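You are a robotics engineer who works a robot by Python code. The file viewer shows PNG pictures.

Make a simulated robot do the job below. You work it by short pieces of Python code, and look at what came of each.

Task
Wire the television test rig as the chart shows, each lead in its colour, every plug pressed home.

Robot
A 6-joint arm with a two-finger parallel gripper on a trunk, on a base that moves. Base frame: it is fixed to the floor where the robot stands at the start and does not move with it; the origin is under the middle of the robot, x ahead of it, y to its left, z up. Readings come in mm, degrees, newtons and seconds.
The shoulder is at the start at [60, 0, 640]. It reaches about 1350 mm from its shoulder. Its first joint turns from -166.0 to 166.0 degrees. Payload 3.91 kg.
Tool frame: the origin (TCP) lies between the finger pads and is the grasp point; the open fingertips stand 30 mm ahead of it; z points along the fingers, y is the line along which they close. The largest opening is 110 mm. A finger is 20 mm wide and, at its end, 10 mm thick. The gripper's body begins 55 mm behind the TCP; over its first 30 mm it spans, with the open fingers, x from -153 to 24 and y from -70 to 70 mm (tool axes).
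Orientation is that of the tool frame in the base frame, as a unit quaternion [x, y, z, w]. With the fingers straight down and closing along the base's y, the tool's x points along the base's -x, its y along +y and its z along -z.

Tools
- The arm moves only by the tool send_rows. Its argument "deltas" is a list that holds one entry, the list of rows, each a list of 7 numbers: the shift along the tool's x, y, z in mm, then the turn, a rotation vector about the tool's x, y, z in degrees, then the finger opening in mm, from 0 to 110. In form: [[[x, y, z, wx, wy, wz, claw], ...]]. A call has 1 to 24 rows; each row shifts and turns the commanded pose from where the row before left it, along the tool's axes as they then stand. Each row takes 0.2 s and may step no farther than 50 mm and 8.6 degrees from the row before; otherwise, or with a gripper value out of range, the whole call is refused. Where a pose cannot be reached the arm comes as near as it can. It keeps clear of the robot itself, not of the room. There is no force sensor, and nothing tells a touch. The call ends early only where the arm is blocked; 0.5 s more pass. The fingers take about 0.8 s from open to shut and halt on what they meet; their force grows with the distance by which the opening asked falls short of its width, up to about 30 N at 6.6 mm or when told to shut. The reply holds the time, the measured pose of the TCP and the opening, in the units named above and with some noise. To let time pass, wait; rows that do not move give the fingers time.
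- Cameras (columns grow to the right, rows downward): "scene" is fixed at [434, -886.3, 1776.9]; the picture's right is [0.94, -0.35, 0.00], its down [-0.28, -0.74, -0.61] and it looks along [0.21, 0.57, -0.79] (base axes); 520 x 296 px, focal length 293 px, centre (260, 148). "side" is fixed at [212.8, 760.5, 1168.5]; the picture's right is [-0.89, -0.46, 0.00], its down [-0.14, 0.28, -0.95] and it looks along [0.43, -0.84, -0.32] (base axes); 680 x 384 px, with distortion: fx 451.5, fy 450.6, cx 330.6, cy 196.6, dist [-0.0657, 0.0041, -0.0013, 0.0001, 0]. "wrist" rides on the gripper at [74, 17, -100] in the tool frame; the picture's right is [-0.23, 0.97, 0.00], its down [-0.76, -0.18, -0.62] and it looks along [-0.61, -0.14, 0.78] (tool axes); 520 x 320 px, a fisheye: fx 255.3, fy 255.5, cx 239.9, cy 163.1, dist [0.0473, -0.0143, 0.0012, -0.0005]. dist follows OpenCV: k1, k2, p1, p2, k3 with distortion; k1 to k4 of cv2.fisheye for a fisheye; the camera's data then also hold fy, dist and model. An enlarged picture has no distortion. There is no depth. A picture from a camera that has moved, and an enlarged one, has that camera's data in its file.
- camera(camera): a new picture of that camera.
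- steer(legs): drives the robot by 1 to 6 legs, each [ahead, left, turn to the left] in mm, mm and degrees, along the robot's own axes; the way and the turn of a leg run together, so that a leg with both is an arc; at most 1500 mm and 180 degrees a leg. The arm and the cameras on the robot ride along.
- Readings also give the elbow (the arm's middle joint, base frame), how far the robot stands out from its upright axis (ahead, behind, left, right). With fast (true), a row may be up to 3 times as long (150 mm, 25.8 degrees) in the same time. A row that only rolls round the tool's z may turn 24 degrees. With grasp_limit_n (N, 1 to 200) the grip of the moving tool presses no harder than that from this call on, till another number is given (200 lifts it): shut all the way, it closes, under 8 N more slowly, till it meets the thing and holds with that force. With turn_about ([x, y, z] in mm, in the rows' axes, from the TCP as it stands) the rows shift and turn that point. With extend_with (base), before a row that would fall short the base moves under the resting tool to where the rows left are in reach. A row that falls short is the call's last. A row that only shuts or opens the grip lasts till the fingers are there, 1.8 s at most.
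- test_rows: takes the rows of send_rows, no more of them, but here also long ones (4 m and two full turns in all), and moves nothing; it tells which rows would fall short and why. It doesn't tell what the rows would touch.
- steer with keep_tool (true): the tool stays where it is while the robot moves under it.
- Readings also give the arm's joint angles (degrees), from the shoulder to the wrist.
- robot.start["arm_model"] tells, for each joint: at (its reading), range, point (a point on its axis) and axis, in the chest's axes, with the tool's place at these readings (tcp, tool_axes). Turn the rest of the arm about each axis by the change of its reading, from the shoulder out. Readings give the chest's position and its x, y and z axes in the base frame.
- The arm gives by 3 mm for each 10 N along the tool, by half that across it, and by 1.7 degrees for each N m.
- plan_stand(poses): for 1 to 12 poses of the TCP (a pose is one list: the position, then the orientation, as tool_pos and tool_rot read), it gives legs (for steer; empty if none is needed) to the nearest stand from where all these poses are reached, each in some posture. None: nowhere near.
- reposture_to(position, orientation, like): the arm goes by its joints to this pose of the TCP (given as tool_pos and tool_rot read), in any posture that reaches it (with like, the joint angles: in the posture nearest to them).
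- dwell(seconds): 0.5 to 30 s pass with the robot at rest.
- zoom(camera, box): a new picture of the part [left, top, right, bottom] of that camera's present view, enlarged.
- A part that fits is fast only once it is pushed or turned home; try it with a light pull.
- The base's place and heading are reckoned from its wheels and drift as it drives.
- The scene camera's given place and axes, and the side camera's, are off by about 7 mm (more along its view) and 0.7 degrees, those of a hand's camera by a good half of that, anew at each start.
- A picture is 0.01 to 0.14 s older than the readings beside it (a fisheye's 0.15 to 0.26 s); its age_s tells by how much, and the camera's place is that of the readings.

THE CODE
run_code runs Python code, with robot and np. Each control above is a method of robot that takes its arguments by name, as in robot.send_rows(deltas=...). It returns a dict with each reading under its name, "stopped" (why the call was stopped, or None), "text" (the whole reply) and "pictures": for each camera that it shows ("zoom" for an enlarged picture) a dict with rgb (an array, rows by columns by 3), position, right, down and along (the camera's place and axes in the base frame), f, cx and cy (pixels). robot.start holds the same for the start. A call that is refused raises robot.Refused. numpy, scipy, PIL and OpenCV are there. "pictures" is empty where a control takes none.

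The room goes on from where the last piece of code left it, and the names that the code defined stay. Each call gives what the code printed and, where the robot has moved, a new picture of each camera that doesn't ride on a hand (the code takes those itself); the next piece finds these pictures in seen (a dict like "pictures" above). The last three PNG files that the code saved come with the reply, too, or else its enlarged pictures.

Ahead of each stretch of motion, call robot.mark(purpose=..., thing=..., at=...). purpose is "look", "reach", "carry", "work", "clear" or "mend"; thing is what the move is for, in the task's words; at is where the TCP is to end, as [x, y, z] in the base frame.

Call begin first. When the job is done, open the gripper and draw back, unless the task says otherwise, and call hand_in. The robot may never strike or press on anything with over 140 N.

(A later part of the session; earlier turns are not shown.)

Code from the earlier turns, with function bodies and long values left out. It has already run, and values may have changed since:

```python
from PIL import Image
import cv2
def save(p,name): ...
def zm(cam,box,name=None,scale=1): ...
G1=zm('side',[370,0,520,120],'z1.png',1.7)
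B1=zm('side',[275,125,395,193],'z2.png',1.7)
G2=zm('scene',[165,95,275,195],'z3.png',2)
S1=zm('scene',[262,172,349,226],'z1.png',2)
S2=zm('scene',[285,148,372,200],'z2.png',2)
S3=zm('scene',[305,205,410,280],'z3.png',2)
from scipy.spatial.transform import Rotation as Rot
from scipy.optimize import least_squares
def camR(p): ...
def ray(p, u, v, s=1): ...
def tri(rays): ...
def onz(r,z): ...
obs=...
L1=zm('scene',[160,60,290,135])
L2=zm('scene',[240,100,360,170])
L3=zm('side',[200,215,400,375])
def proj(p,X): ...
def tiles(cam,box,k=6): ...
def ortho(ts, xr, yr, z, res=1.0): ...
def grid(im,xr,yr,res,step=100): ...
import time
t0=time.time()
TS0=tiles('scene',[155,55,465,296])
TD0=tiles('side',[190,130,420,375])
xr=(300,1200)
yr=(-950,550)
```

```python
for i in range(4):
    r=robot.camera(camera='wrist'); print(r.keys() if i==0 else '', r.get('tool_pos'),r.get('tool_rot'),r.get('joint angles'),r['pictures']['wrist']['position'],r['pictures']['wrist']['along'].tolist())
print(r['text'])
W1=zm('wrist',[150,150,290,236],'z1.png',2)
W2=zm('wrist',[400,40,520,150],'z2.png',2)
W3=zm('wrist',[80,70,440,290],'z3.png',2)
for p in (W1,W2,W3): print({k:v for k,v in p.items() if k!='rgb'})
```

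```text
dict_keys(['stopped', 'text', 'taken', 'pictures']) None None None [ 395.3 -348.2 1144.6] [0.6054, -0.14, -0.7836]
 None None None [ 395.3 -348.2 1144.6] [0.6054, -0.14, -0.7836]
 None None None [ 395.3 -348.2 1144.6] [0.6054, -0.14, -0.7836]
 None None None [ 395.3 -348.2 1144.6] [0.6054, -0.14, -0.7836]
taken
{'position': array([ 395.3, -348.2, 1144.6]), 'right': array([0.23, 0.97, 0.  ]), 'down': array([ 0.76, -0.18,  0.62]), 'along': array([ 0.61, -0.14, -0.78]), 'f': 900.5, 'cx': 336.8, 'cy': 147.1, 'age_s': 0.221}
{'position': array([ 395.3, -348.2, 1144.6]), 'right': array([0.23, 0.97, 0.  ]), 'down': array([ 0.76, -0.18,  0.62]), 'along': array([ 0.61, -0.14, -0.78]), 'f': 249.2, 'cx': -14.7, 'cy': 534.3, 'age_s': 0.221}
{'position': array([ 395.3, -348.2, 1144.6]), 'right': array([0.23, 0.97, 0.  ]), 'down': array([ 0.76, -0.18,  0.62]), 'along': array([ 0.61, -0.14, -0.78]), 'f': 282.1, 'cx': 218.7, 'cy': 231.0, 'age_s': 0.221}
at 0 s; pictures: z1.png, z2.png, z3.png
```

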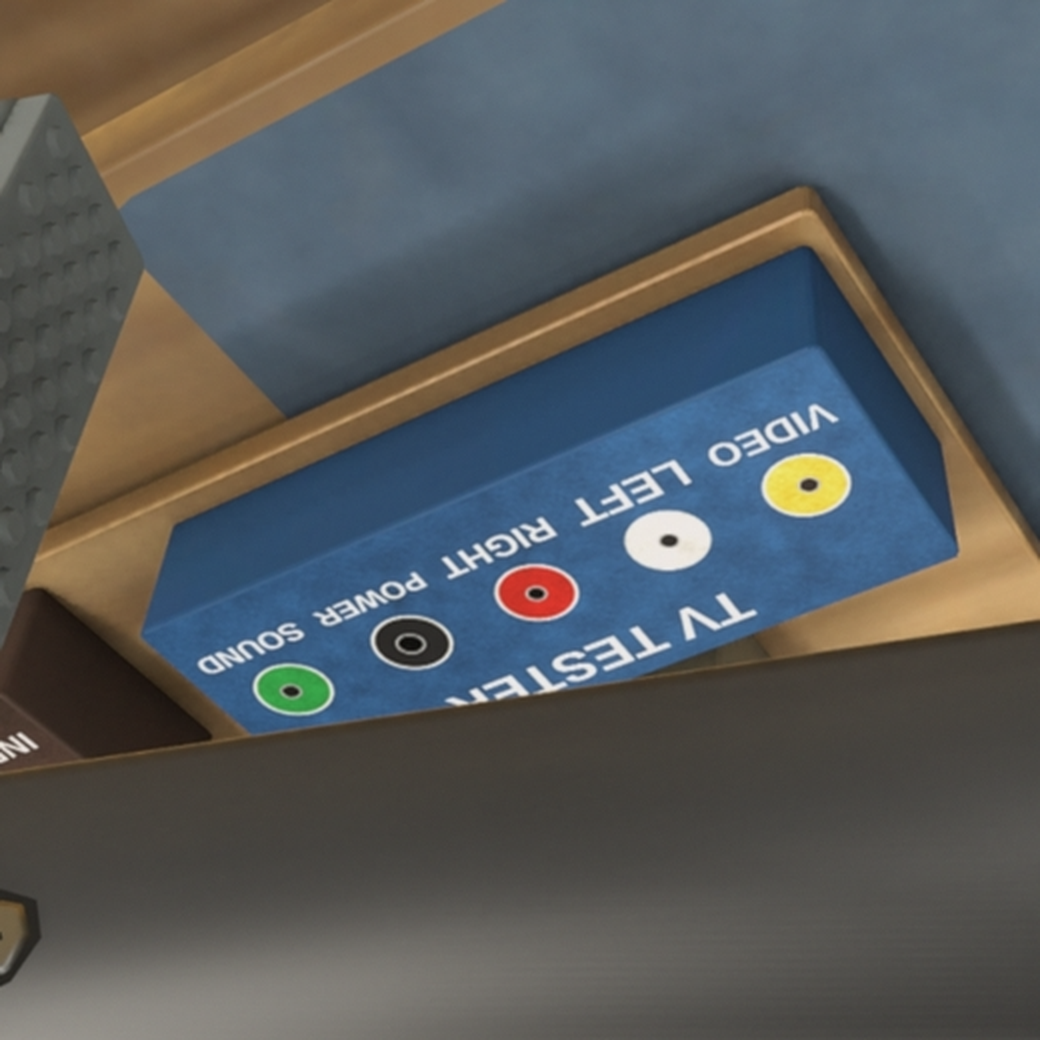

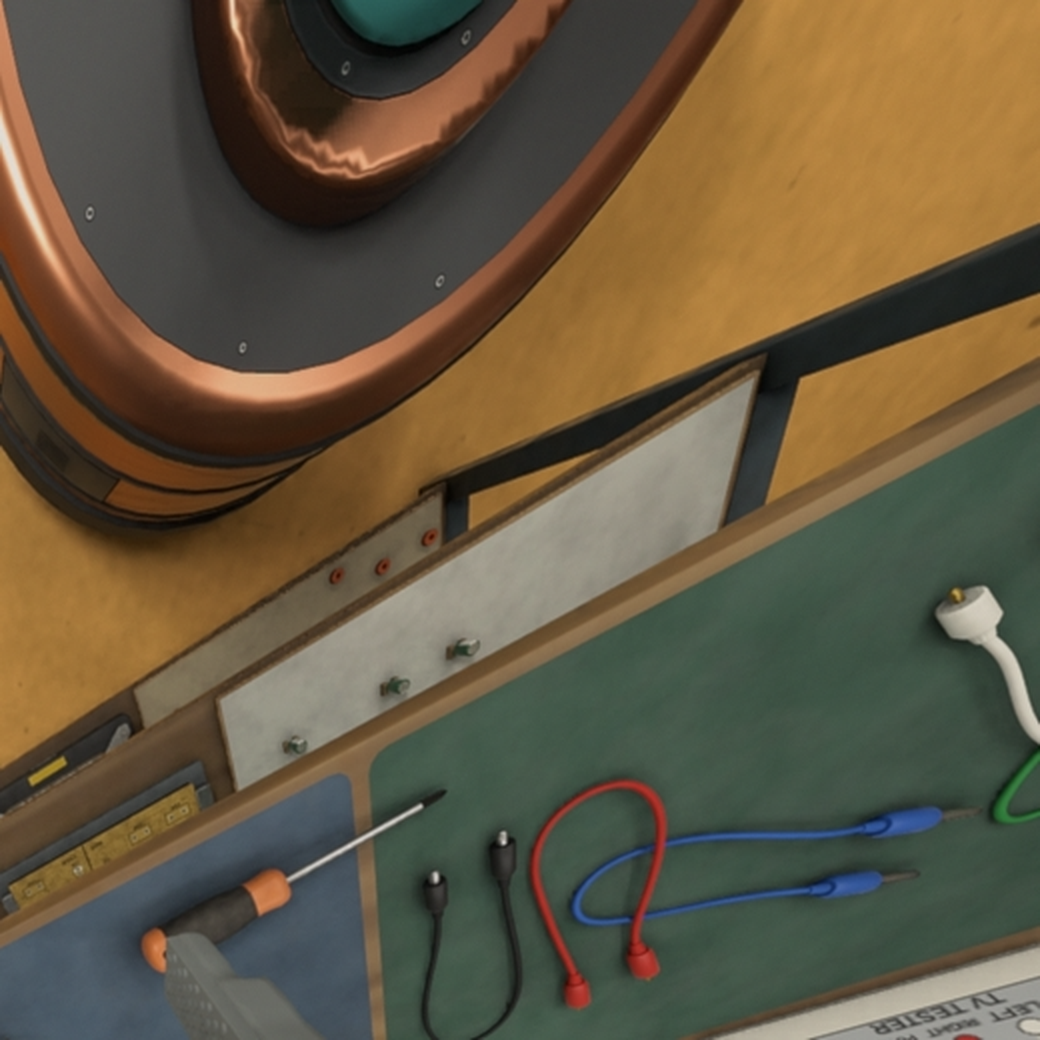

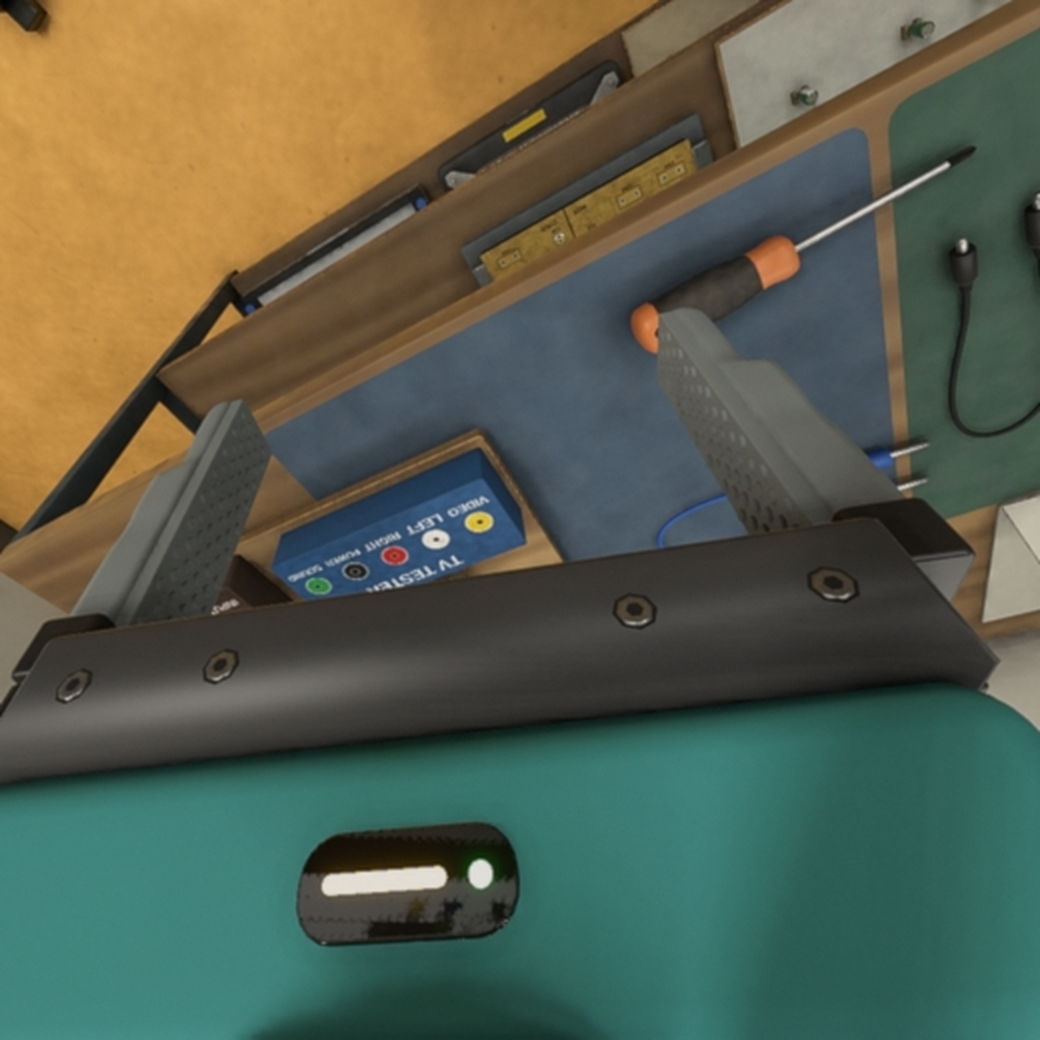

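```python
def show(items,name,cols=None,scale=2):
    ims=[Image.fromarray(np.asarray(p['rgb'] if isinstance(p,dict) else p).astype(np.uint8)) for p in items]
    ims=[im.resize((int(im.width*scale),int(im.height*scale)),Image.LANCZOS) for im in ims]
    cols=cols or len(ims); rows=int(np.ceil(len(ims)/cols))
    w=max(i.width for i in ims);h=max(i.height for i in ims)
    o=Image.new('RGB',(w*cols,h*rows))
    for k,im in enumerate(ims): o.paste(im,((k%cols)*w,(k//cols)*h))
    o.save(name)
F1=zm('wrist',[115,120,185,190]);F2=zm('wrist',[315,80,385,150])
show([F1,F2],'z1.png',scale=1.5)
F3=zm('side',[400,60,490,115]);show([F3],'z2.png')
F4=zm('scene',[175,150,261,199]);show([F4],'z3.png')
for p in (F1,F2,F3,F4): print({k:v for k,v in p.items() if k in('f','cx','cy')},p['rgb'].shape)
T0p=np.array(robot.start['tool_pos']);T0R=Rot.from_quat(robot.start['tool_rot']).as_matrix()
for s in(-1,1):
  for x in (10,-10):
    X=T0p+T0R@np.array([x,55*s,30.]); print(x,s,proj(F1 if s<0 else F2,X)[0]*1.5,proj(F3,X)[0]*2,proj(F4,X)[0]*2)
```

```text
{'f': 1662.3, 'cx': 882.0, 'cy': 317.5} (520, 520, 3)
{'f': 1489.0, 'cx': -449.9, 'cy': 576.6} (520, 520, 3)
{'f': 3067.1, 'cx': -445.4, 'cy': 941.6} (385, 680, 3)
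{'f': 1767.6, 'cx': 513.7, 'cy': -12.1} (296, 520, 3)
10 -1 [401.39 146.57] [805.36 692.92] [461.88 416.99]
-10 -1 [539.76 404.48] [698.58 686.68] [539.82 392.62]
10 1 [175.91 212.02] [664.12 767.7 ] [354.45  78.98]
-10 1 [174.73 496.96] [549.19 760.31] [427.72  57.75]
at 0 s; pictures: z1.png, z2.png, z3.png
```

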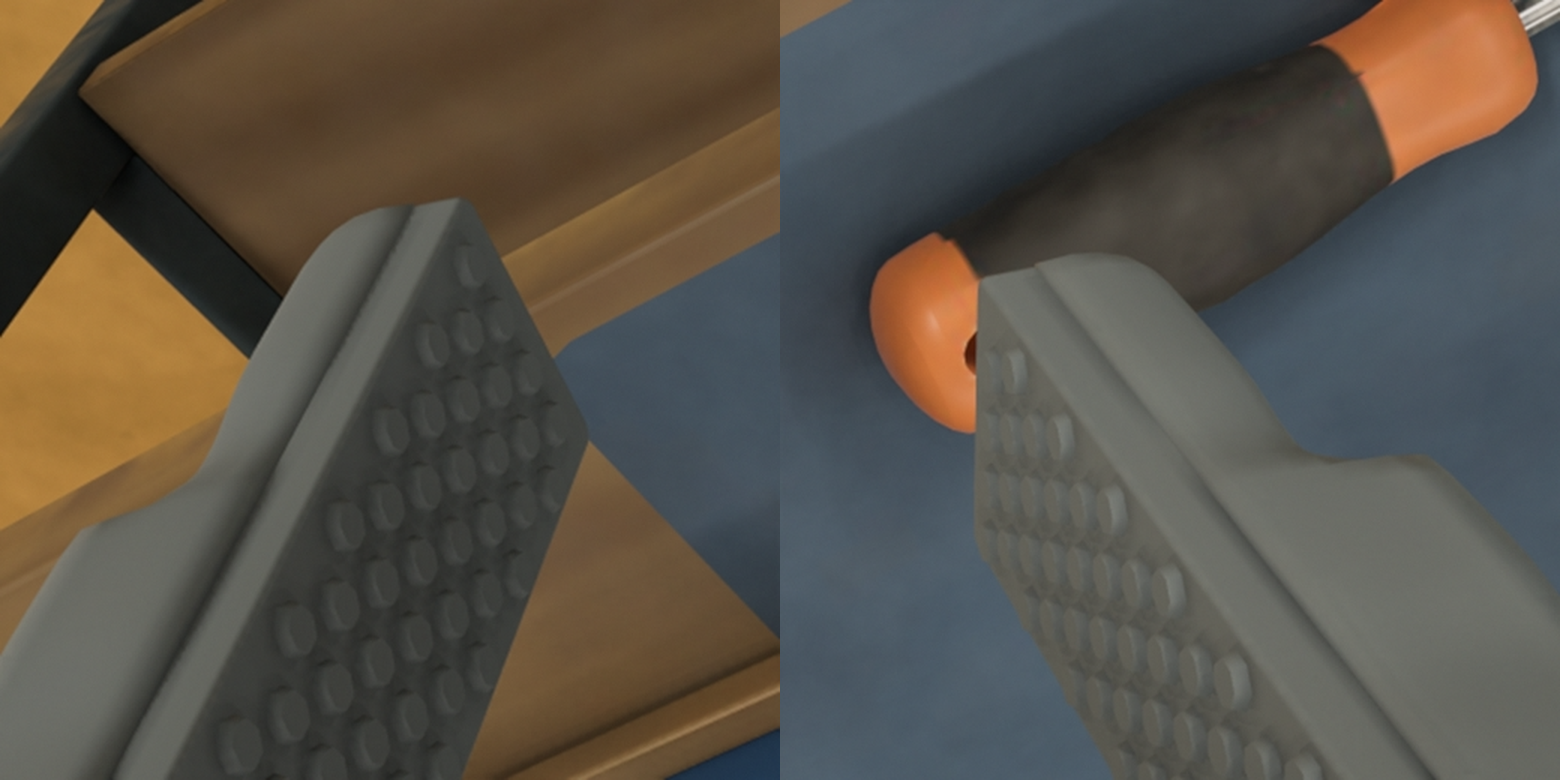

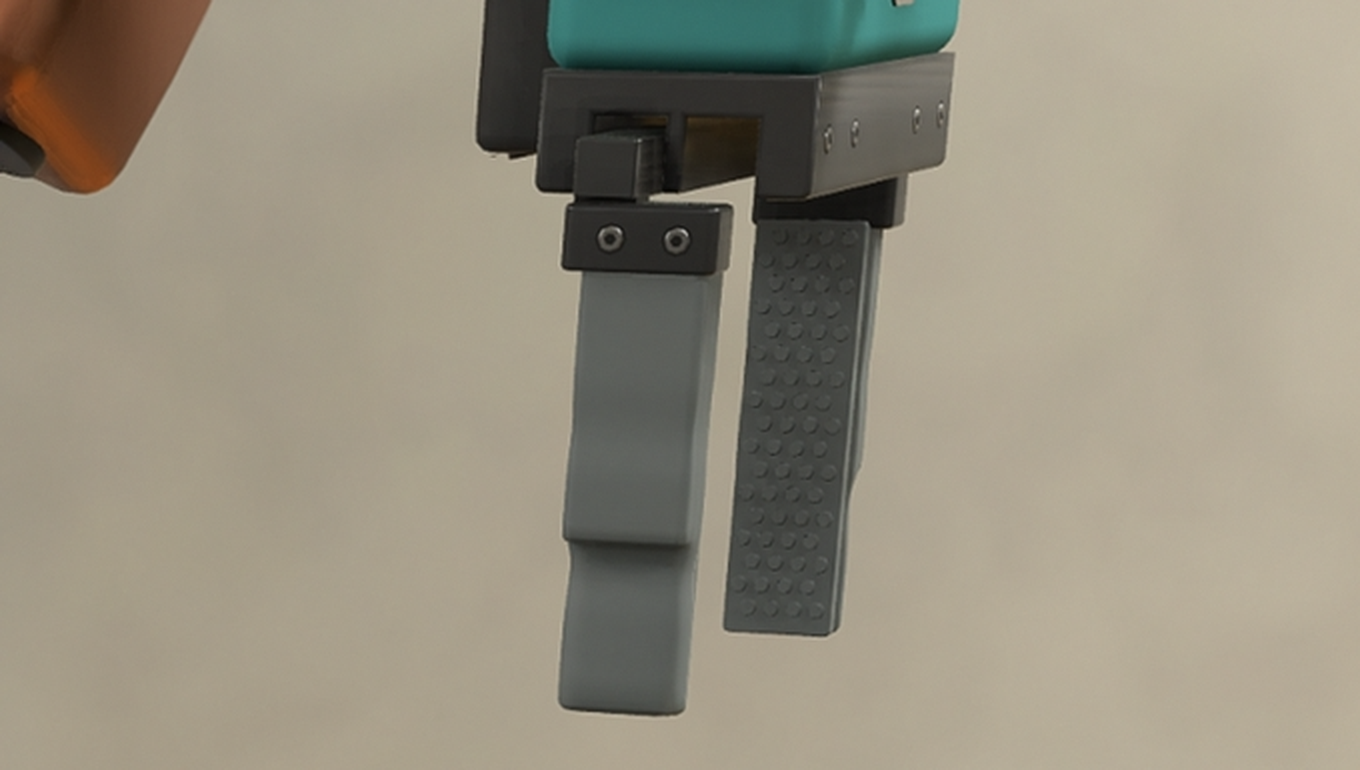

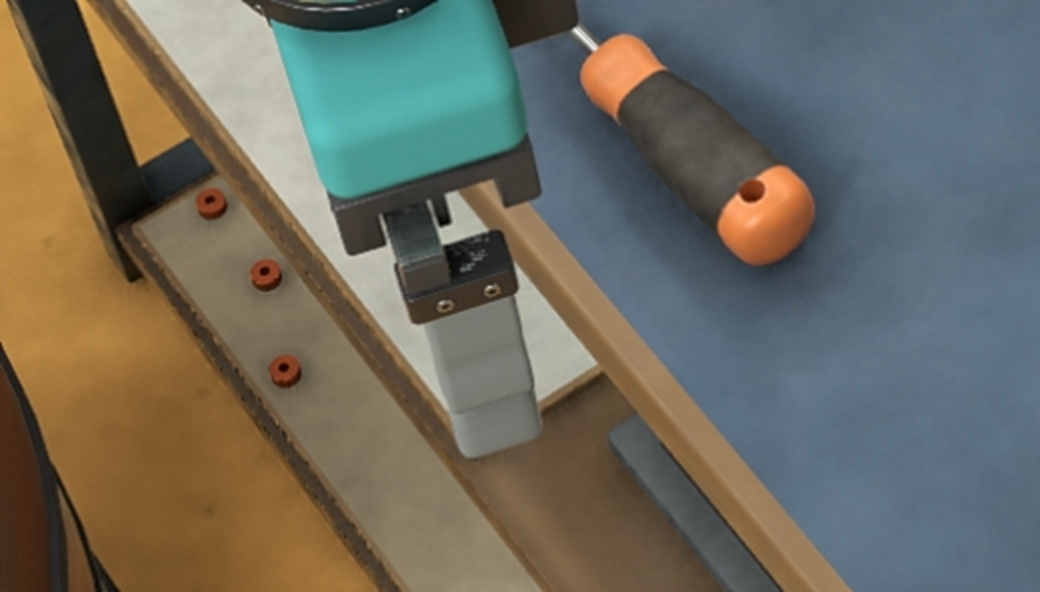

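```python
w0=robot.start['pictures']['wrist']
print(T0R.T@(w0['position']-T0p)); print((camR(w0)@T0R).round(4).tolist())
# nominal camera in tool frame: looks at TCP
CP=np.array([73.6,16.9,-100.2])
CR=camR(w0)@T0R
print(np.degrees(np.arctan2(CR[2,1],CR[2,0])),np.degrees(np.arccos(CR[2,2])),CR[0])
al=CR[2].copy(); rt=np.array([al[1],-al[0],0]);rt/=np.linalg.norm(rt); dn=np.cross(al,rt); CR=np.array([rt,dn,al]); print(CR)
def camof(p):
    if abs(p['position'][2]-1776.9)<0.2 and abs(p['position'][0]-434)<0.2: return 'scene'
    if abs(p['position'][2]-1168.5)<0.2 and abs(p['position'][0]-212.8)<0.2: return 'side'
    return 'wrist'
def toolof(p):
    R=camR(p).T@CR; return np.array(p['position'])-R@CP,R
CAL={'scene':np.zeros(6),'side':np.zeros(6),'wrist':np.zeros(6)}
def cpose(p,cal=None):
    cal=cal or CAL
    if '_R' not in p: p['_R']=camR(p); p['_c']=camof(p)
    c=cal[p['_c']]; R=p['_R']
    return np.array(p['position'])+R.T@c[:3], Rot.from_rotvec(np.radians(c[3:])).as_matrix()@R
def proj(p,X,cal=None):
    o,R=cpose(p,cal); c=(np.asarray(X,float)-o)@R.T
    return np.stack([p['cx']+p['f']*c[...,0]/c[...,2],p['cy']+p['f']*c[...,1]/c[...,2]],-1),c[...,2]
def ray(p,u,v,s=1):
    o,R=cpose(p); d=R.T@np.array([(u/s-p['cx'])/p['f'],(v/s-p['cy'])/p['f'],1.0]); return o,d/np.linalg.norm(d)
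def samp(p,X):
    uv,dep=proj(p,X); sh=uv.shape[:-1]
    u=(uv[...,0]-0.5).astype(np.float32).reshape(sh[0],-1); v=(uv[...,1]-0.5).astype(np.float32).reshape(sh[0],-1)
    H,W=p['rgb'].shape[:2]
    im=cv2.remap(np.asarray(p['rgb']).astype(np.float32),u,v,cv2.INTER_CUBIC,borderMode=cv2.BORDER_REPLICATE).reshape(sh+(3,))
    ok=((u>1)&(v>1)&(u<W-2)&(v<H-2)).reshape(sh)&(dep>0)
    return im,ok
def ringfit(p,C,r0=11.3,win=1.6,its=3):
    # centre of socket's white outer ring on plane z=C[2]; returns pixel, world, radius, rms, share
    C=np.array(C,float); th=np.linspace(0,2*np.pi,90,endpoint=False); r=r0
    for it in range(its):
        rs=np.linspace(r-win,r+win,65)
        P=C+np.stack([np.outer(np.cos(th),rs),np.outer(np.sin(th),rs),np.zeros((90,65))],-1)
        im,ok=samp(p,P); g=im.min(-1)
        g=cv2.GaussianBlur(g,(0,0),sigmaX=2,sigmaY=0.5); d=-np.gradient(g,axis=1); d[:,:2]=0;d[:,-2:]=0
        k=d.argmax(1); st=d.max(1); rr=rs[k]; w=(st>0.35*np.percentile(st,75))&ok.all(1)
        if w.sum()<15: return None
        pts=np.stack([rr*np.cos(th),rr*np.sin(th)],-1)[w]
        s=least_squares(lambda x:np.linalg.norm(pts-x[:2],axis=1)-x[2],[0,0,r],loss='cauchy',f_scale=0.1)
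        C[:2]+=s.x[:2]; r=s.x[2]; win=max(0.9,win*0.7)
    return proj(p,C)[0],C,r,float(np.median(abs(s.fun))),w.mean()
OBS=[] # (pic,name,u,v,sigma,toolpose or None)
def add(p,name,u,v,s=1,sig=0.7,T=None): OBS.append((p,name,u/s,v/s,sig,T))
for k,((p,u,v),(a,b)) in obs.items():
    f=ringfit(p,onz(ray(p,u,v,2),846)); print(k,f[0]*2,(u,v),np.round(f[2:],2)); add(p,k,*f[0],sig=0.2)
    add(B1,k,a,b,1.7,0.5)
for k,(u,v) in {'TV_V':(808,485),'TV_L':(668,541),'TV_R':(537,593),'TV_P':(411,643),'TV_S':(291,691)}.items():
    f=ringfit(W1,onz(ray(W1,u,v,2),846)); print(k,f[0]*2,(u,v),f[1],np.round(f[2:],2)); add(W1,k,*f[0],sig=0.3)
A=zm('side',[340,222,370,244]);Bq=zm('scene',[225,95,311,144])
show([zm('side',[240,165,353,229])],'z1.png'); Z_sideB=zm('side',[240,165,353,229]);Z_sideC=zm('side',[290,190,403,254]);show([Z_sideC],'z2.png')
W4=zm('wrist',[370,35,480,145]);show([W4],'z3.png')
```

```text
[  73.6    17.   -100.22]
[[-0.2273, 0.9738, -0.0001], [-0.7615, -0.1779, -0.6232], [-0.6069, -0.1416, 0.782]]
-166.8703197281368 38.55224513963904 [-0.23  0.97 -0.  ]
[[-0.23  0.97  0.  ]
 [-0.76 -0.18 -0.62]
 [-0.61 -0.14  0.78]]
TV_V [228.99 113.66] (228, 112) [10.68  0.06  1.  ]
TV_L [303.53 192.85] (303, 191) [10.66  0.07  1.  ]
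TV_R [381.08 274.75] (381, 274) [10.74  0.06  1.  ]
TV_P [461.19 359.69] (461, 360) [10.72  0.07  1.  ]
TV_S [544.41 447.72] (545, 449) [10.73  0.08  1.  ]
S5 [599.14 137.26] (598, 136) [10.62  0.06  1.  ]
S12 [680.55 216.99] (680, 216) [10.63  0.08  1.  ]
S19 [764.78 299.36] (765, 299) [10.63  0.05  1.  ]
PG_P [362.58 106.05] (362, 104) [10.69  0.06  1.  ]
PG_V [441.93 178.45] (442, 177) [10.73  0.07  1.  ]
PG_L [524.17 253.36] (524, 253) [10.61  0.06  1.  ]
PG_R [609.11 330.71] (610, 331) [10.7   0.06  1.  ]
A_I [279.15 222.92] (278, 221) [10.74  0.06  1.  ]
A_P [346.92 294.76] (346, 294) [10.72  0.08  1.  ]
A_L [417.59 369.65] (418, 369) [10.75  0.08  1.  ]
A_R [491.14 447.33] (492, 447) [10.73  0.04  1.  ]
SP_L [478.04  73.05] (477, 73) [10.73  0.15  1.  ]
SP_R [648.51 237.07] (648, 237) [10.78  0.13  1.  ]
TV_V [806.37 485.67] (808, 485) [ 688.02 -384.52  846.  ] [10.31  0.08  1.  ]
TV_L [668.03 540.96] (668, 541) [ 698.51 -419.84  846.  ] [10.3   0.07  1.  ]
TV_R [536.77 593.1 ] (537, 593) [ 708.89 -455.13  846.  ] [10.36  0.06  1.  ]
TV_P [412.16 642.91] (411, 643) [ 719.37 -490.44  846.  ] [10.33  0.08  1.  ]
TV_S [293.81 689.91] (291, 691) [ 729.73 -525.65  846.  ] [10.37  0.07  1.  ]
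at 0 s; pictures: z1.png, z2.png, z3.png
```

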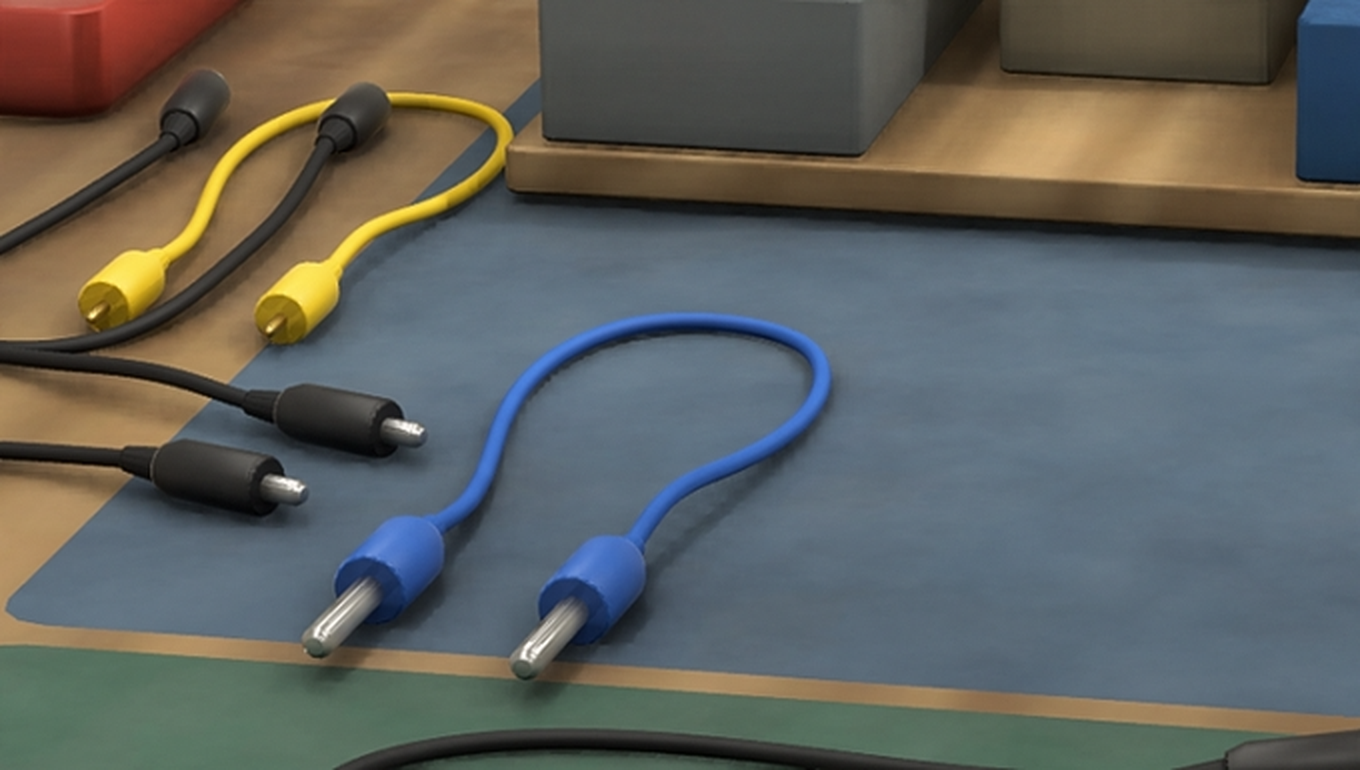

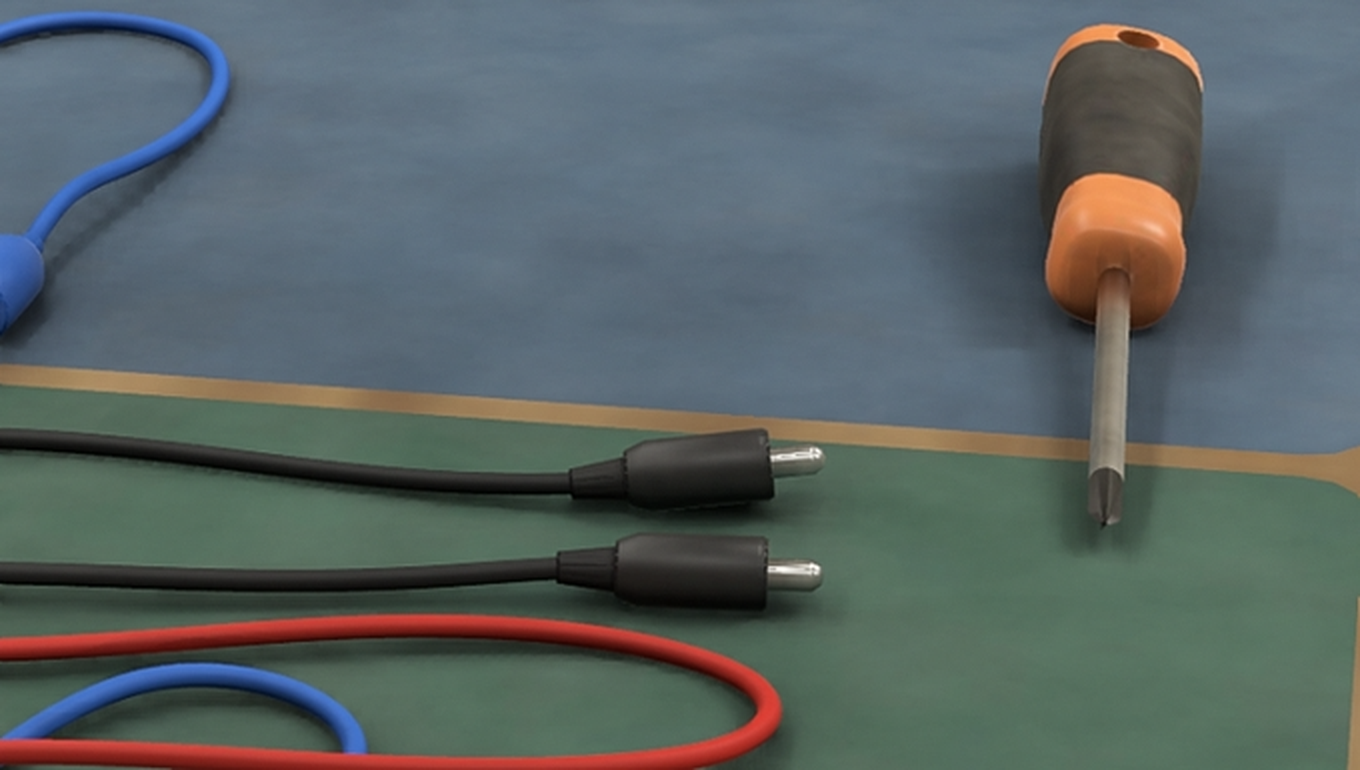

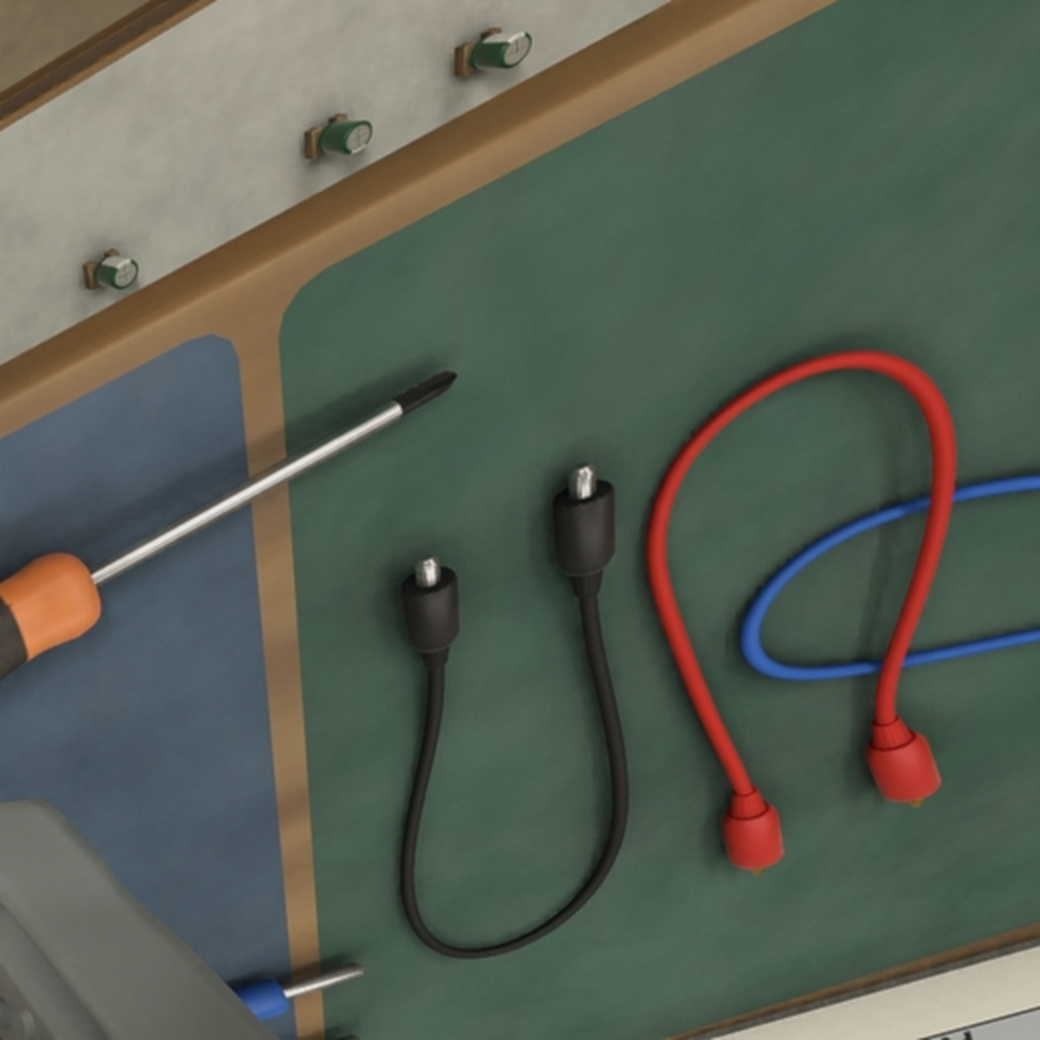

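```python
T0=toolof(w0)
for n,(u,v) in {'b2A':(316,645),'b2B':(524,668),'k2A':(305,493),'k2B':(425,435),'yA':(93,318),'yB':(270,330)}.items(): add(Z_sideB,n,u,v,2,1.0)
for n,(u,v) in {'b2A':(210,152),'b2B':(149,186),'k2A':(345,213),'k2B':(375,270),'yA':(586,254),'yB':(529,291)}.items(): add(L2,n,u,v,2,1.0)
for n,(u,v) in {'sdt':(1104,526),'sdh':(1139,40),'k1A':(824,459),'k1B':(823,575)}.items(): add(Z_sideC,n,u,v,2,0.8)
for n,(u,v) in {'sdt':(458,375),'k1A':(428,561),'k1B':(584,468),'b2B':(362,971),'rB':(758,872),'rA':(916,803)}.items(): add(W4,n,u,v,2,1.2)
add(F4,'sdh',752,190,2,0.8)
for n,(u,v) in {'b1B':(980,811),'b1A':(919,874),'wA':(955,593)}.items(): add(W2,n,u,v,2,1.2)
for n,(u,v) in {'b1A':(292,314),'b1B':(372,344),'rA':(384,153),'rB':(394,117),'wA':(812,292),'gA':(752,590)}.items(): add(L3,n,u,v,1.7,1.0)
for n,(u,v) in {'b1A':(468,201),'b1B':(405,215),'rA':(612,312),'rB':(665,345),'gA':(94,231)}.items(): add(L1,n,u,v,2,1.0)
TOOLPT={'pm+':(10,-55,30,.4),'pm-':(-10,-55,30,.4),'pp+':(10,55,30,.4),'pp-':(-10,55,30,.4),'op+':(10,64,29.5,1),'op-':(-10,64,29.5,1),'om+':(10,-64,29.5,1),'om-':(-10,-64,29.5,1),
 'r++':(24,50,-55,2),'r+-':(24,-50,-55,2),'r-+':(-24,50,-55,2),'r--':(-24,-50,-55,2),'s1':(24,-42,-63,4),'s2':(24,-24,-63,4),'s3':(24,24,-63,4),'s4':(24,42,-63,4)}
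add(F1,'pm+',462,197,1.5,2,T0);add(F1,'pm-',591,440,1.5,2,T0);add(F2,'pp+',199,277,1.5,2,T0);add(F2,'pp-',195,540,1.5,2,T0)
for n,(u,v) in {'pm+':(832,636),'pm-':(723,631),'op+':(685,715),'op-':(559,707),'r++':(810,199),'r+-':(944,165),'r-+':(535,191),'s1':(941,114),'s2':(917,119),'s3':(855,132),'s4':(828,137)}.items(): add(F3,n,u,v,2,1,T0)
for n,(u,v) in {'om+':(462,459),'om-':(542,436),'r+-':(346,255),'r--':(542,197)}.items(): add(F4,n,u,v,2,1,T0)
for n,(u,v) in {'s1':(73,686),'s2':(220,666),'s3':(634,610),'s4':(833,584)}.items(): add(W3,n,u,v,2,0.7,T0)
SOCK=list(obs.keys()); PTS={}
def bundle(verbose=True):
    names=sorted({o[1] for o in OBS})
    x0=[CAL['scene'],CAL['side'],CAL['wrist']]
    for n in names:
        if n in PTS: x0.append(PTS[n])
        elif n in TOOLPT: x0.append(np.array(TOOLPT[n][:3],float))
        else: x0.append(tri([ray(o[0],o[2],o[3]) for o in OBS if o[1]==n])[0])
    x0=np.concatenate(x0); idx={n:18+3*i for i,n in enumerate(names)}
    groups={}
    for j,o in enumerate(OBS): groups.setdefault(id(o[0]),[]).append(j)
    def res(x,det=False):
        cal={'scene':x[:6],'side':x[6:12],'wrist':x[12:18]}; P={n:x[i:i+3] for n,i in idx.items()}
        r=np.zeros((len(OBS),2))
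        for js in groups.values():
            X=[P[OBS[j][1]] if OBS[j][5] is None else OBS[j][5][0]+OBS[j][5][1]@P[OBS[j][1]] for j in js]
            uv=proj(OBS[js[0]][0],np.array(X),cal)[0]
            r[js]=(uv-np.array([OBS[j][2:4] for j in js]))/np.array([OBS[j][4] for j in js])[:,None]
        if det: return r
        out=[r.ravel(),x[:6]/[5,5,9,.5,.5,.5],x[6:12]/[5,5,9,.5,.5,.5],x[12:18]/[3,3,4,.3,.3,.3]]
        for n in names:
            if n in TOOLPT: out.append((P[n]-TOOLPT[n][:3])/TOOLPT[n][3])
        zs=np.array([P[n][2] for n in SOCK]); out.append((zs-zs.mean())/0.15)
        for g in (['b1A','b1B','b2A','b2B'],['k1A','k1B','k2A','k2B'],['rA','rB','yA','yB','wA']):
            z=np.array([P[n][2] for n in g]); out.append((z-z.mean())/1.0)
        m=np.array([1,-1,1]); out+= [(P['s1']-m*P['s4'])/0.1,(P['s2']-m*P['s3'])/0.1,(P['s1']-P['s2'])[[0,2]]/0.1,(P['pm+']-m*P['pp+'])/0.1,(P['pm-']-m*P['pp-'])/0.1,(P['pm+']*[-1,1,1]-P['pm-'])/0.1]
        return np.concatenate(out)
    s=least_squares(res,x0,loss='soft_l1',f_scale=2,x_scale='jac')
    x=s.x; CAL['scene'],CAL['side'],CAL['wrist']=x[:6],x[6:12],x[12:18]
    for n,i in idx.items(): PTS[n]=x[i:i+3]
    sd=np.sqrt(np.diag(np.linalg.inv(s.jac.T@s.jac)))
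    r=res(x,True); print('rms',np.sqrt((r**2).mean())); print(CAL); print(sd[:18])
    for j,o in enumerate(OBS):
        if abs(r[j]).max()>2.5: print('big',j,o[0]['_c'],o[1],r[j])
    if verbose:
        for n in names: print(n,PTS[n],sd[idx[n]:idx[n]+3])
bundle()
```

```text
rms 0.37583664132794153
{'scene': array([ 4.82, -2.43, 12.18,  0.11,  0.22, -0.82]), 'side': array([-2.12, -0.38, 22.71,  0.34, -0.2 ,  0.03]), 'wrist': array([-2.42, -2.76, -4.16,  0.13, -0.  ,  0.18])}
[1.71 2.17 3.9  0.11 0.1  0.1  2.12 1.23 4.93 0.04 0.09 0.06 0.22 0.25 0.57 0.07 0.09 0.07]
A_I [ 763.87 -620.23  837.87] [1.44 1.23 0.98]
A_L [ 785.64 -693.19  837.89] [1.58 1.54 0.99]
A_P [ 774.71 -656.7   837.95] [1.51 1.38 0.98]
A_R [ 796.56 -729.63  837.97] [1.66 1.7  0.99]
PG_L [ 889.33 -407.19  837.93] [1.91 0.86 0.99]
PG_P [ 867.42 -334.32  837.98] [1.79 0.86 0.99]
PG_R [ 900.26 -443.65  837.96] [1.97 0.91 0.99]
PG_V [ 878.34 -370.72  837.94] [1.85 0.85 0.99]
S12 [ 815.39 -476.6   837.95] [1.6  0.84 0.98]
S19 [ 826.31 -512.92  837.93] [1.66 0.94 0.98]
S5 [ 804.5  -440.15  837.86] [1.54 0.76 0.98]
SP_L [ 875.6  -592.68  837.94] [1.92 1.23 0.99]
SP_R [ 901.88 -680.54  837.92] [2.09 1.57 0.99]
TV_L [ 704.58 -423.56  837.91] [1.09 0.58 0.97]
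TV_P [ 726.55 -496.67  837.95] [1.21 0.77 0.98]
TV_R [ 715.6  -460.12  837.92] [1.15 0.67 0.97]
TV_S [ 737.54 -533.19  837.92] [1.28 0.9  0.98]
TV_V [ 693.62 -387.03  837.9 ] [1.04 0.53 0.96]
b1A [644.8  265.62 791.52] [1.44 2.88 1.39]
b1B [604.62 268.18 791.05] [1.33 2.87 1.37]
b2A [773.84 -24.66 790.54] [1.63 1.87 1.3 ]
b2B [734.24 -33.73 790.12] [1.4  1.68 1.27]
gA [417.63 327.12 790.32] [1.36 3.11 1.69]
k1A [566.78 -63.23 792.81] [0.79 1.42 1.22]
k1B [550.04 -24.71 789.57] [0.78 1.55 1.23]
k2A [823.31 -92.32 790.33] [1.8 1.7 1.3]
k2B [ 822.22 -133.74  789.86] [1.78 1.59 1.3 ]
om+ [ 10.19 -63.16  29.03] [0.52 0.8  0.96]
om- [ -9.79 -63.73  29.35] [0.52 0.75 0.92]
op+ [11.03 63.82 29.65] [0.45 0.98 0.44]
op- [-10.06  64.03  29.64] [0.45 0.97 0.44]
pm+ [  9.83 -55.3   29.94] [0.12 0.2  0.2 ]
pm- [ -9.84 -55.29  29.97] [0.12 0.2  0.2 ]
pp+ [ 9.82 55.28 29.93] [0.14 0.21 0.21]
pp- [-9.82 55.29 29.98] [0.14 0.21 0.21]
r++ [ 21.65  50.51 -53.46] [0.59 1.99 0.51]
r+- [ 22.87 -52.12 -53.99] [0.41 0.93 0.51]
r-+ [-24.09  50.1  -53.49] [0.64 1.94 0.51]
r-- [-23.14 -52.58 -53.32] [0.62 1.49 1.97]
rA [698.36 133.57 790.88] [1.42 2.35 1.36]
rB [719.73  96.23 789.64] [1.48 2.21 1.36]
s1 [ 22.83 -45.85 -62.89] [0.3  0.33 0.42]
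s2 [ 22.83 -25.15 -62.87] [0.3  0.21 0.43]
s3 [ 22.84  25.16 -62.86] [0.31 0.21 0.43]
s4 [ 22.83  45.86 -62.89] [0.31 0.32 0.43]
sdh [ 577.15 -245.68  814.37] [0.67 0.89 1.09]
sdt [516.14 -67.83 788.4 ] [0.67 1.36 1.24]
wA [473.24 154.91 789.67] [1.06 2.39 1.35]
yA [ 929.13 -164.15  790.12] [2.21 1.57 1.31]
yB [ 890.42 -175.83  789.85] [2.05 1.51 1.3 ]
at 0 s; pictures: none, as the robot has not moved
```

```python
def planeview(ps,O,ex,ey,w,h,res=0.1,ticks=5):
    # view of plane through O; ex -> right, ey -> up; size w x h mm
    a=(np.arange(int(w/res))+0.5)*res-w/2; b=h/2-(np.arange(int(h/res))+0.5)*res
    A,B=np.meshgrid(a,b); P=np.array(O)+A[...,None]*np.array(ex)+B[...,None]*np.array(ey)
    out=np.zeros(P.shape)
    for p in (ps if isinstance(ps,list) else [ps]):
        im,ok=samp(p,P); out[ok]=im[ok]
    out=np.ascontiguousarray(np.clip(out,0,255).astype(np.uint8))
    if ticks:
        for x in np.arange(np.ceil(-w/2/ticks)*ticks,w/2,ticks):
            for y in np.arange(np.ceil(-h/2/ticks)*ticks,h/2,ticks):
                c=(int((x+w/2)/res),int((h/2-y)/res)); cv2.circle(out,c,2 if (x or y) else 4,(255,0,255),-1)
    return out
def unit(v): v=np.array(v,float); return v/np.linalg.norm(v)
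def axisview(ps,tip,d,res=0.1,w=70,h=26,off=-30):
    p=ps[0] if isinstance(ps,list) else ps
    o,_=cpose(p); d=unit(d); n=unit(np.cross(np.array(tip)-o,d))
    if n[2]<0:n=-n
    return planeview(ps,np.array(tip)+off*d,d,n,w,h,res)
def look(cam,X,half=40):
    # enlarged picture about world point X, half size in mm
    base=robot.camera(camera=cam)['pictures'][cam]
    o,R=cpose(base); c=R@(np.array(X,float)-o); x,y=c[0]/c[2],c[1]/c[2]
    if cam=='wrist':
        r=np.hypot(c[0],c[1]); th=np.arctan2(r,c[2]); k=base['dist']; td=th*(1+k[0]*th**2+k[1]*th**4+k[2]*th**6+k[3]*th**8); x,y=td*c[0]/r,td*c[1]/r
    elif cam=='side':
        k=base['dist'];r2=x*x+y*y; s=1+k[0]*r2+k[1]*r2*r2; x,y=x*s,y*s
    u,v=base['cx']+base['f']*x,base['cy']+base['f']*y
    H,W=base['rgb'].shape[:2]; hp=half*base['f']/np.linalg.norm(c)
    hh=max(hp,(W if cam=='wrist' else H)/12); hw=hh if cam=='wrist' else hh*W/H
    box=[max(0,u-hw),max(0,v-hh),min(W,u+hw),min(H,v+hh)]
    return robot.zoom(camera=cam,box=[float(b) for b in box])['pictures']['zoom']
vs=[]
for cam,n,d in [('side','k1B',(-.95,-.3,0)),('side','rA',(.86,.5,0)),('side','gA',(-1,0,0)),('scene','b2B',(-.22,.97,0)),('side','b1B',(0.04,1,0)),('scene','k2A',(-1,0,0))]:
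    p=look(cam,PTS[n]-25*unit(d)); vs.append(axisview(p,PTS[n],d))
show(vs,'z1.png',2,1)
# gripper silhouette on the tool's y planes
pz=zm('side',[370,0,520,120])
show([planeview(pz,T0[0]+T0[1]@[-30,y,-70],T0[1][:,0],-T0[1][:,2],300,230,0.4,10) for y in (20,45)],'z2.png',2,1)
for n,(a,b) in {'o1':((325,219),(661,125)),'cube':((793,262),(238,296))}.items():
    X,e=tri([ray(G1,*a,1.7),ray(G2,*b,2)]); print(n,T0[1].T@(X-T0[0]),e)
```

```text
o1 [-124.06   29.28 -131.06] [2.5665618696106796, 2.5665618696107635]
cube [  80.17   18.83 -111.92] [0.010101792546900936, 0.010101792546870658]
at 0 s; pictures: z1.png, z2.png
```

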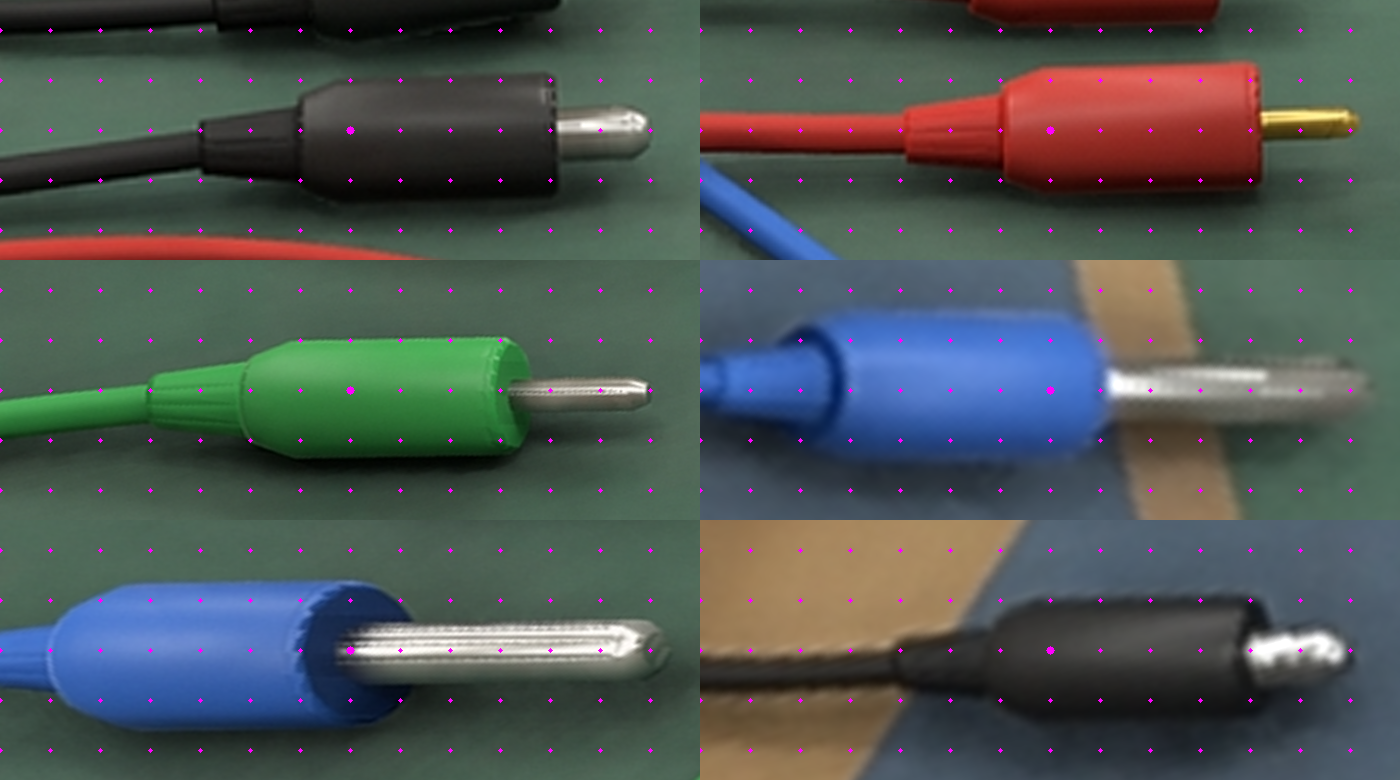

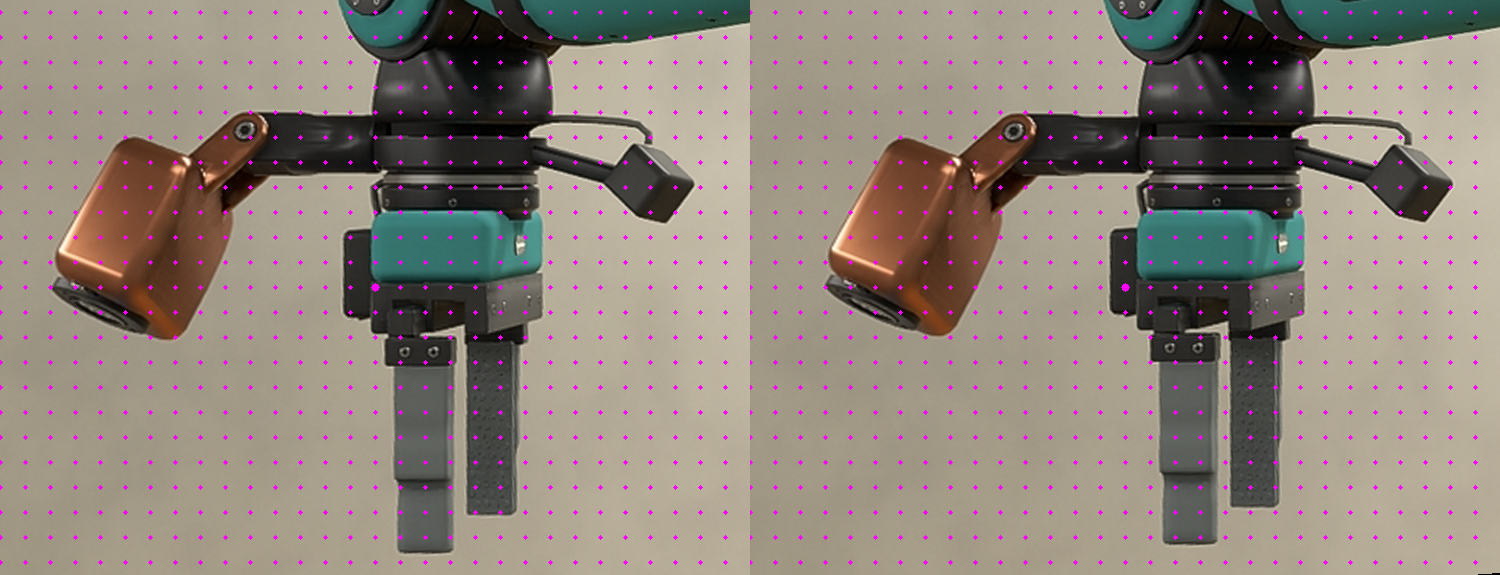

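```python
EU=unit(np.r_[(PTS['A_R']-PTS['TV_V'])[:2],0]); EU=unit(np.r_[(PTS['TV_S']-PTS['TV_V']+PTS['PG_R']-PTS['PG_P']+PTS['A_R']-PTS['A_I'])[:2],0]); EV=np.cross([0,0,1.],EU); EZ=np.array([0,0,1.])
OB=np.r_[PTS['TV_V'][:2],0]
def B(u,v,z): return OB+u*EU+v*EV+z*EZ
def toB(X): X=np.asarray(X)-OB; return np.stack([X@EU,X@EV,X@EZ],-1)
print(EU,EV,toB([0,0,0]))
for k in SOCK: print(k,toB(PTS[k]))
def benchview(ts,ur,vr,z,res=1.0,step=50):
    us=np.arange(ur[0],ur[1],res)+res/2; vs=np.arange(vr[1],vr[0],-res)-res/2
    U,V=np.meshgrid(us,vs); P=OB+U[...,None]*EU+V[...,None]*EV+z*EZ
    acc=np.zeros(P.shape);wt=np.zeros(U.shape)
    for p in ts:
        uv,dep=proj(p,P); H,W=p['rgb'].shape[:2]
        u=(uv[...,0]-0.5).astype(np.float32);v=(uv[...,1]-0.5).astype(np.float32)
        w=np.clip(np.minimum(np.minimum(u,W-1-u),np.minimum(v,H-1-v)),0,20)*(dep>0)
        acc+=cv2.remap(np.asarray(p['rgb']).astype(np.float32),u,v,cv2.INTER_CUBIC)*w[...,None];wt+=w
    im=np.ascontiguousarray(np.clip(acc/np.maximum(wt,1e-6)[...,None],0,255).astype(np.uint8))
    for u in np.arange(np.ceil(ur[0]/step)*step,ur[1],step):
        c=int((u-ur[0])/res); cv2.putText(im,str(int(u)),(c-12,12),0,0.4,(255,255,0),1)
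        for v in np.arange(np.ceil(vr[0]/step)*step,vr[1],step):
            r=int((vr[1]-v)/res); cv2.drawMarker(im,(c,r),(255,0,255),cv2.MARKER_CROSS,5,1)
    for v in np.arange(np.ceil(vr[0]/step)*step,vr[1],step): cv2.putText(im,str(int(v)),(2,int((vr[1]-v)/res)+4),0,0.4,(255,255,0),1)
    return im
Image.fromarray(benchview(TS0,(-100,450),(-100,300),838,0.4)).save('o1.png')
Image.fromarray(benchview(TS0,(-950,520),(-200,560),784,1.0)).save('o2.png')
Sh1=zm('scene',[260,0,520,148]);Sh2=zm('side',[170,0,400,130])
show([Sh1,Sh2],'z3.png',1,1.6)
```

```text
[ 0.29 -0.96  0.  ] [ 0.96  0.29 -0.  ] [-569.99 -553.18    0.  ]
TV_V [  0.    0.  837.9]
TV_L [ 38.14   0.   837.91]
TV_R [ 76.32   0.05 837.92]
TV_P [114.48   0.04 837.95]
TV_S [152.62   0.08 837.92]
S5 [ 82.74  90.94 837.86]
S12 [120.78  90.9  837.95]
S19 [158.71  90.93 837.93]
PG_P [ -0.56 181.62 837.98]
PG_V [ 37.45 181.62 837.94]
PG_L [ 75.54 181.67 837.93]
PG_R [113.6  181.66 837.96]
A_I [243.55   0.29 837.87]
A_P [281.6    0.19 837.95]
A_L [319.69   0.18 837.89]
A_R [357.73   0.17 837.97]
SP_L [249.26 115.22 837.94]
SP_R [340.97 115.15 837.92]
at 0 s; pictures: o1.png, o2.png, z3.png
```

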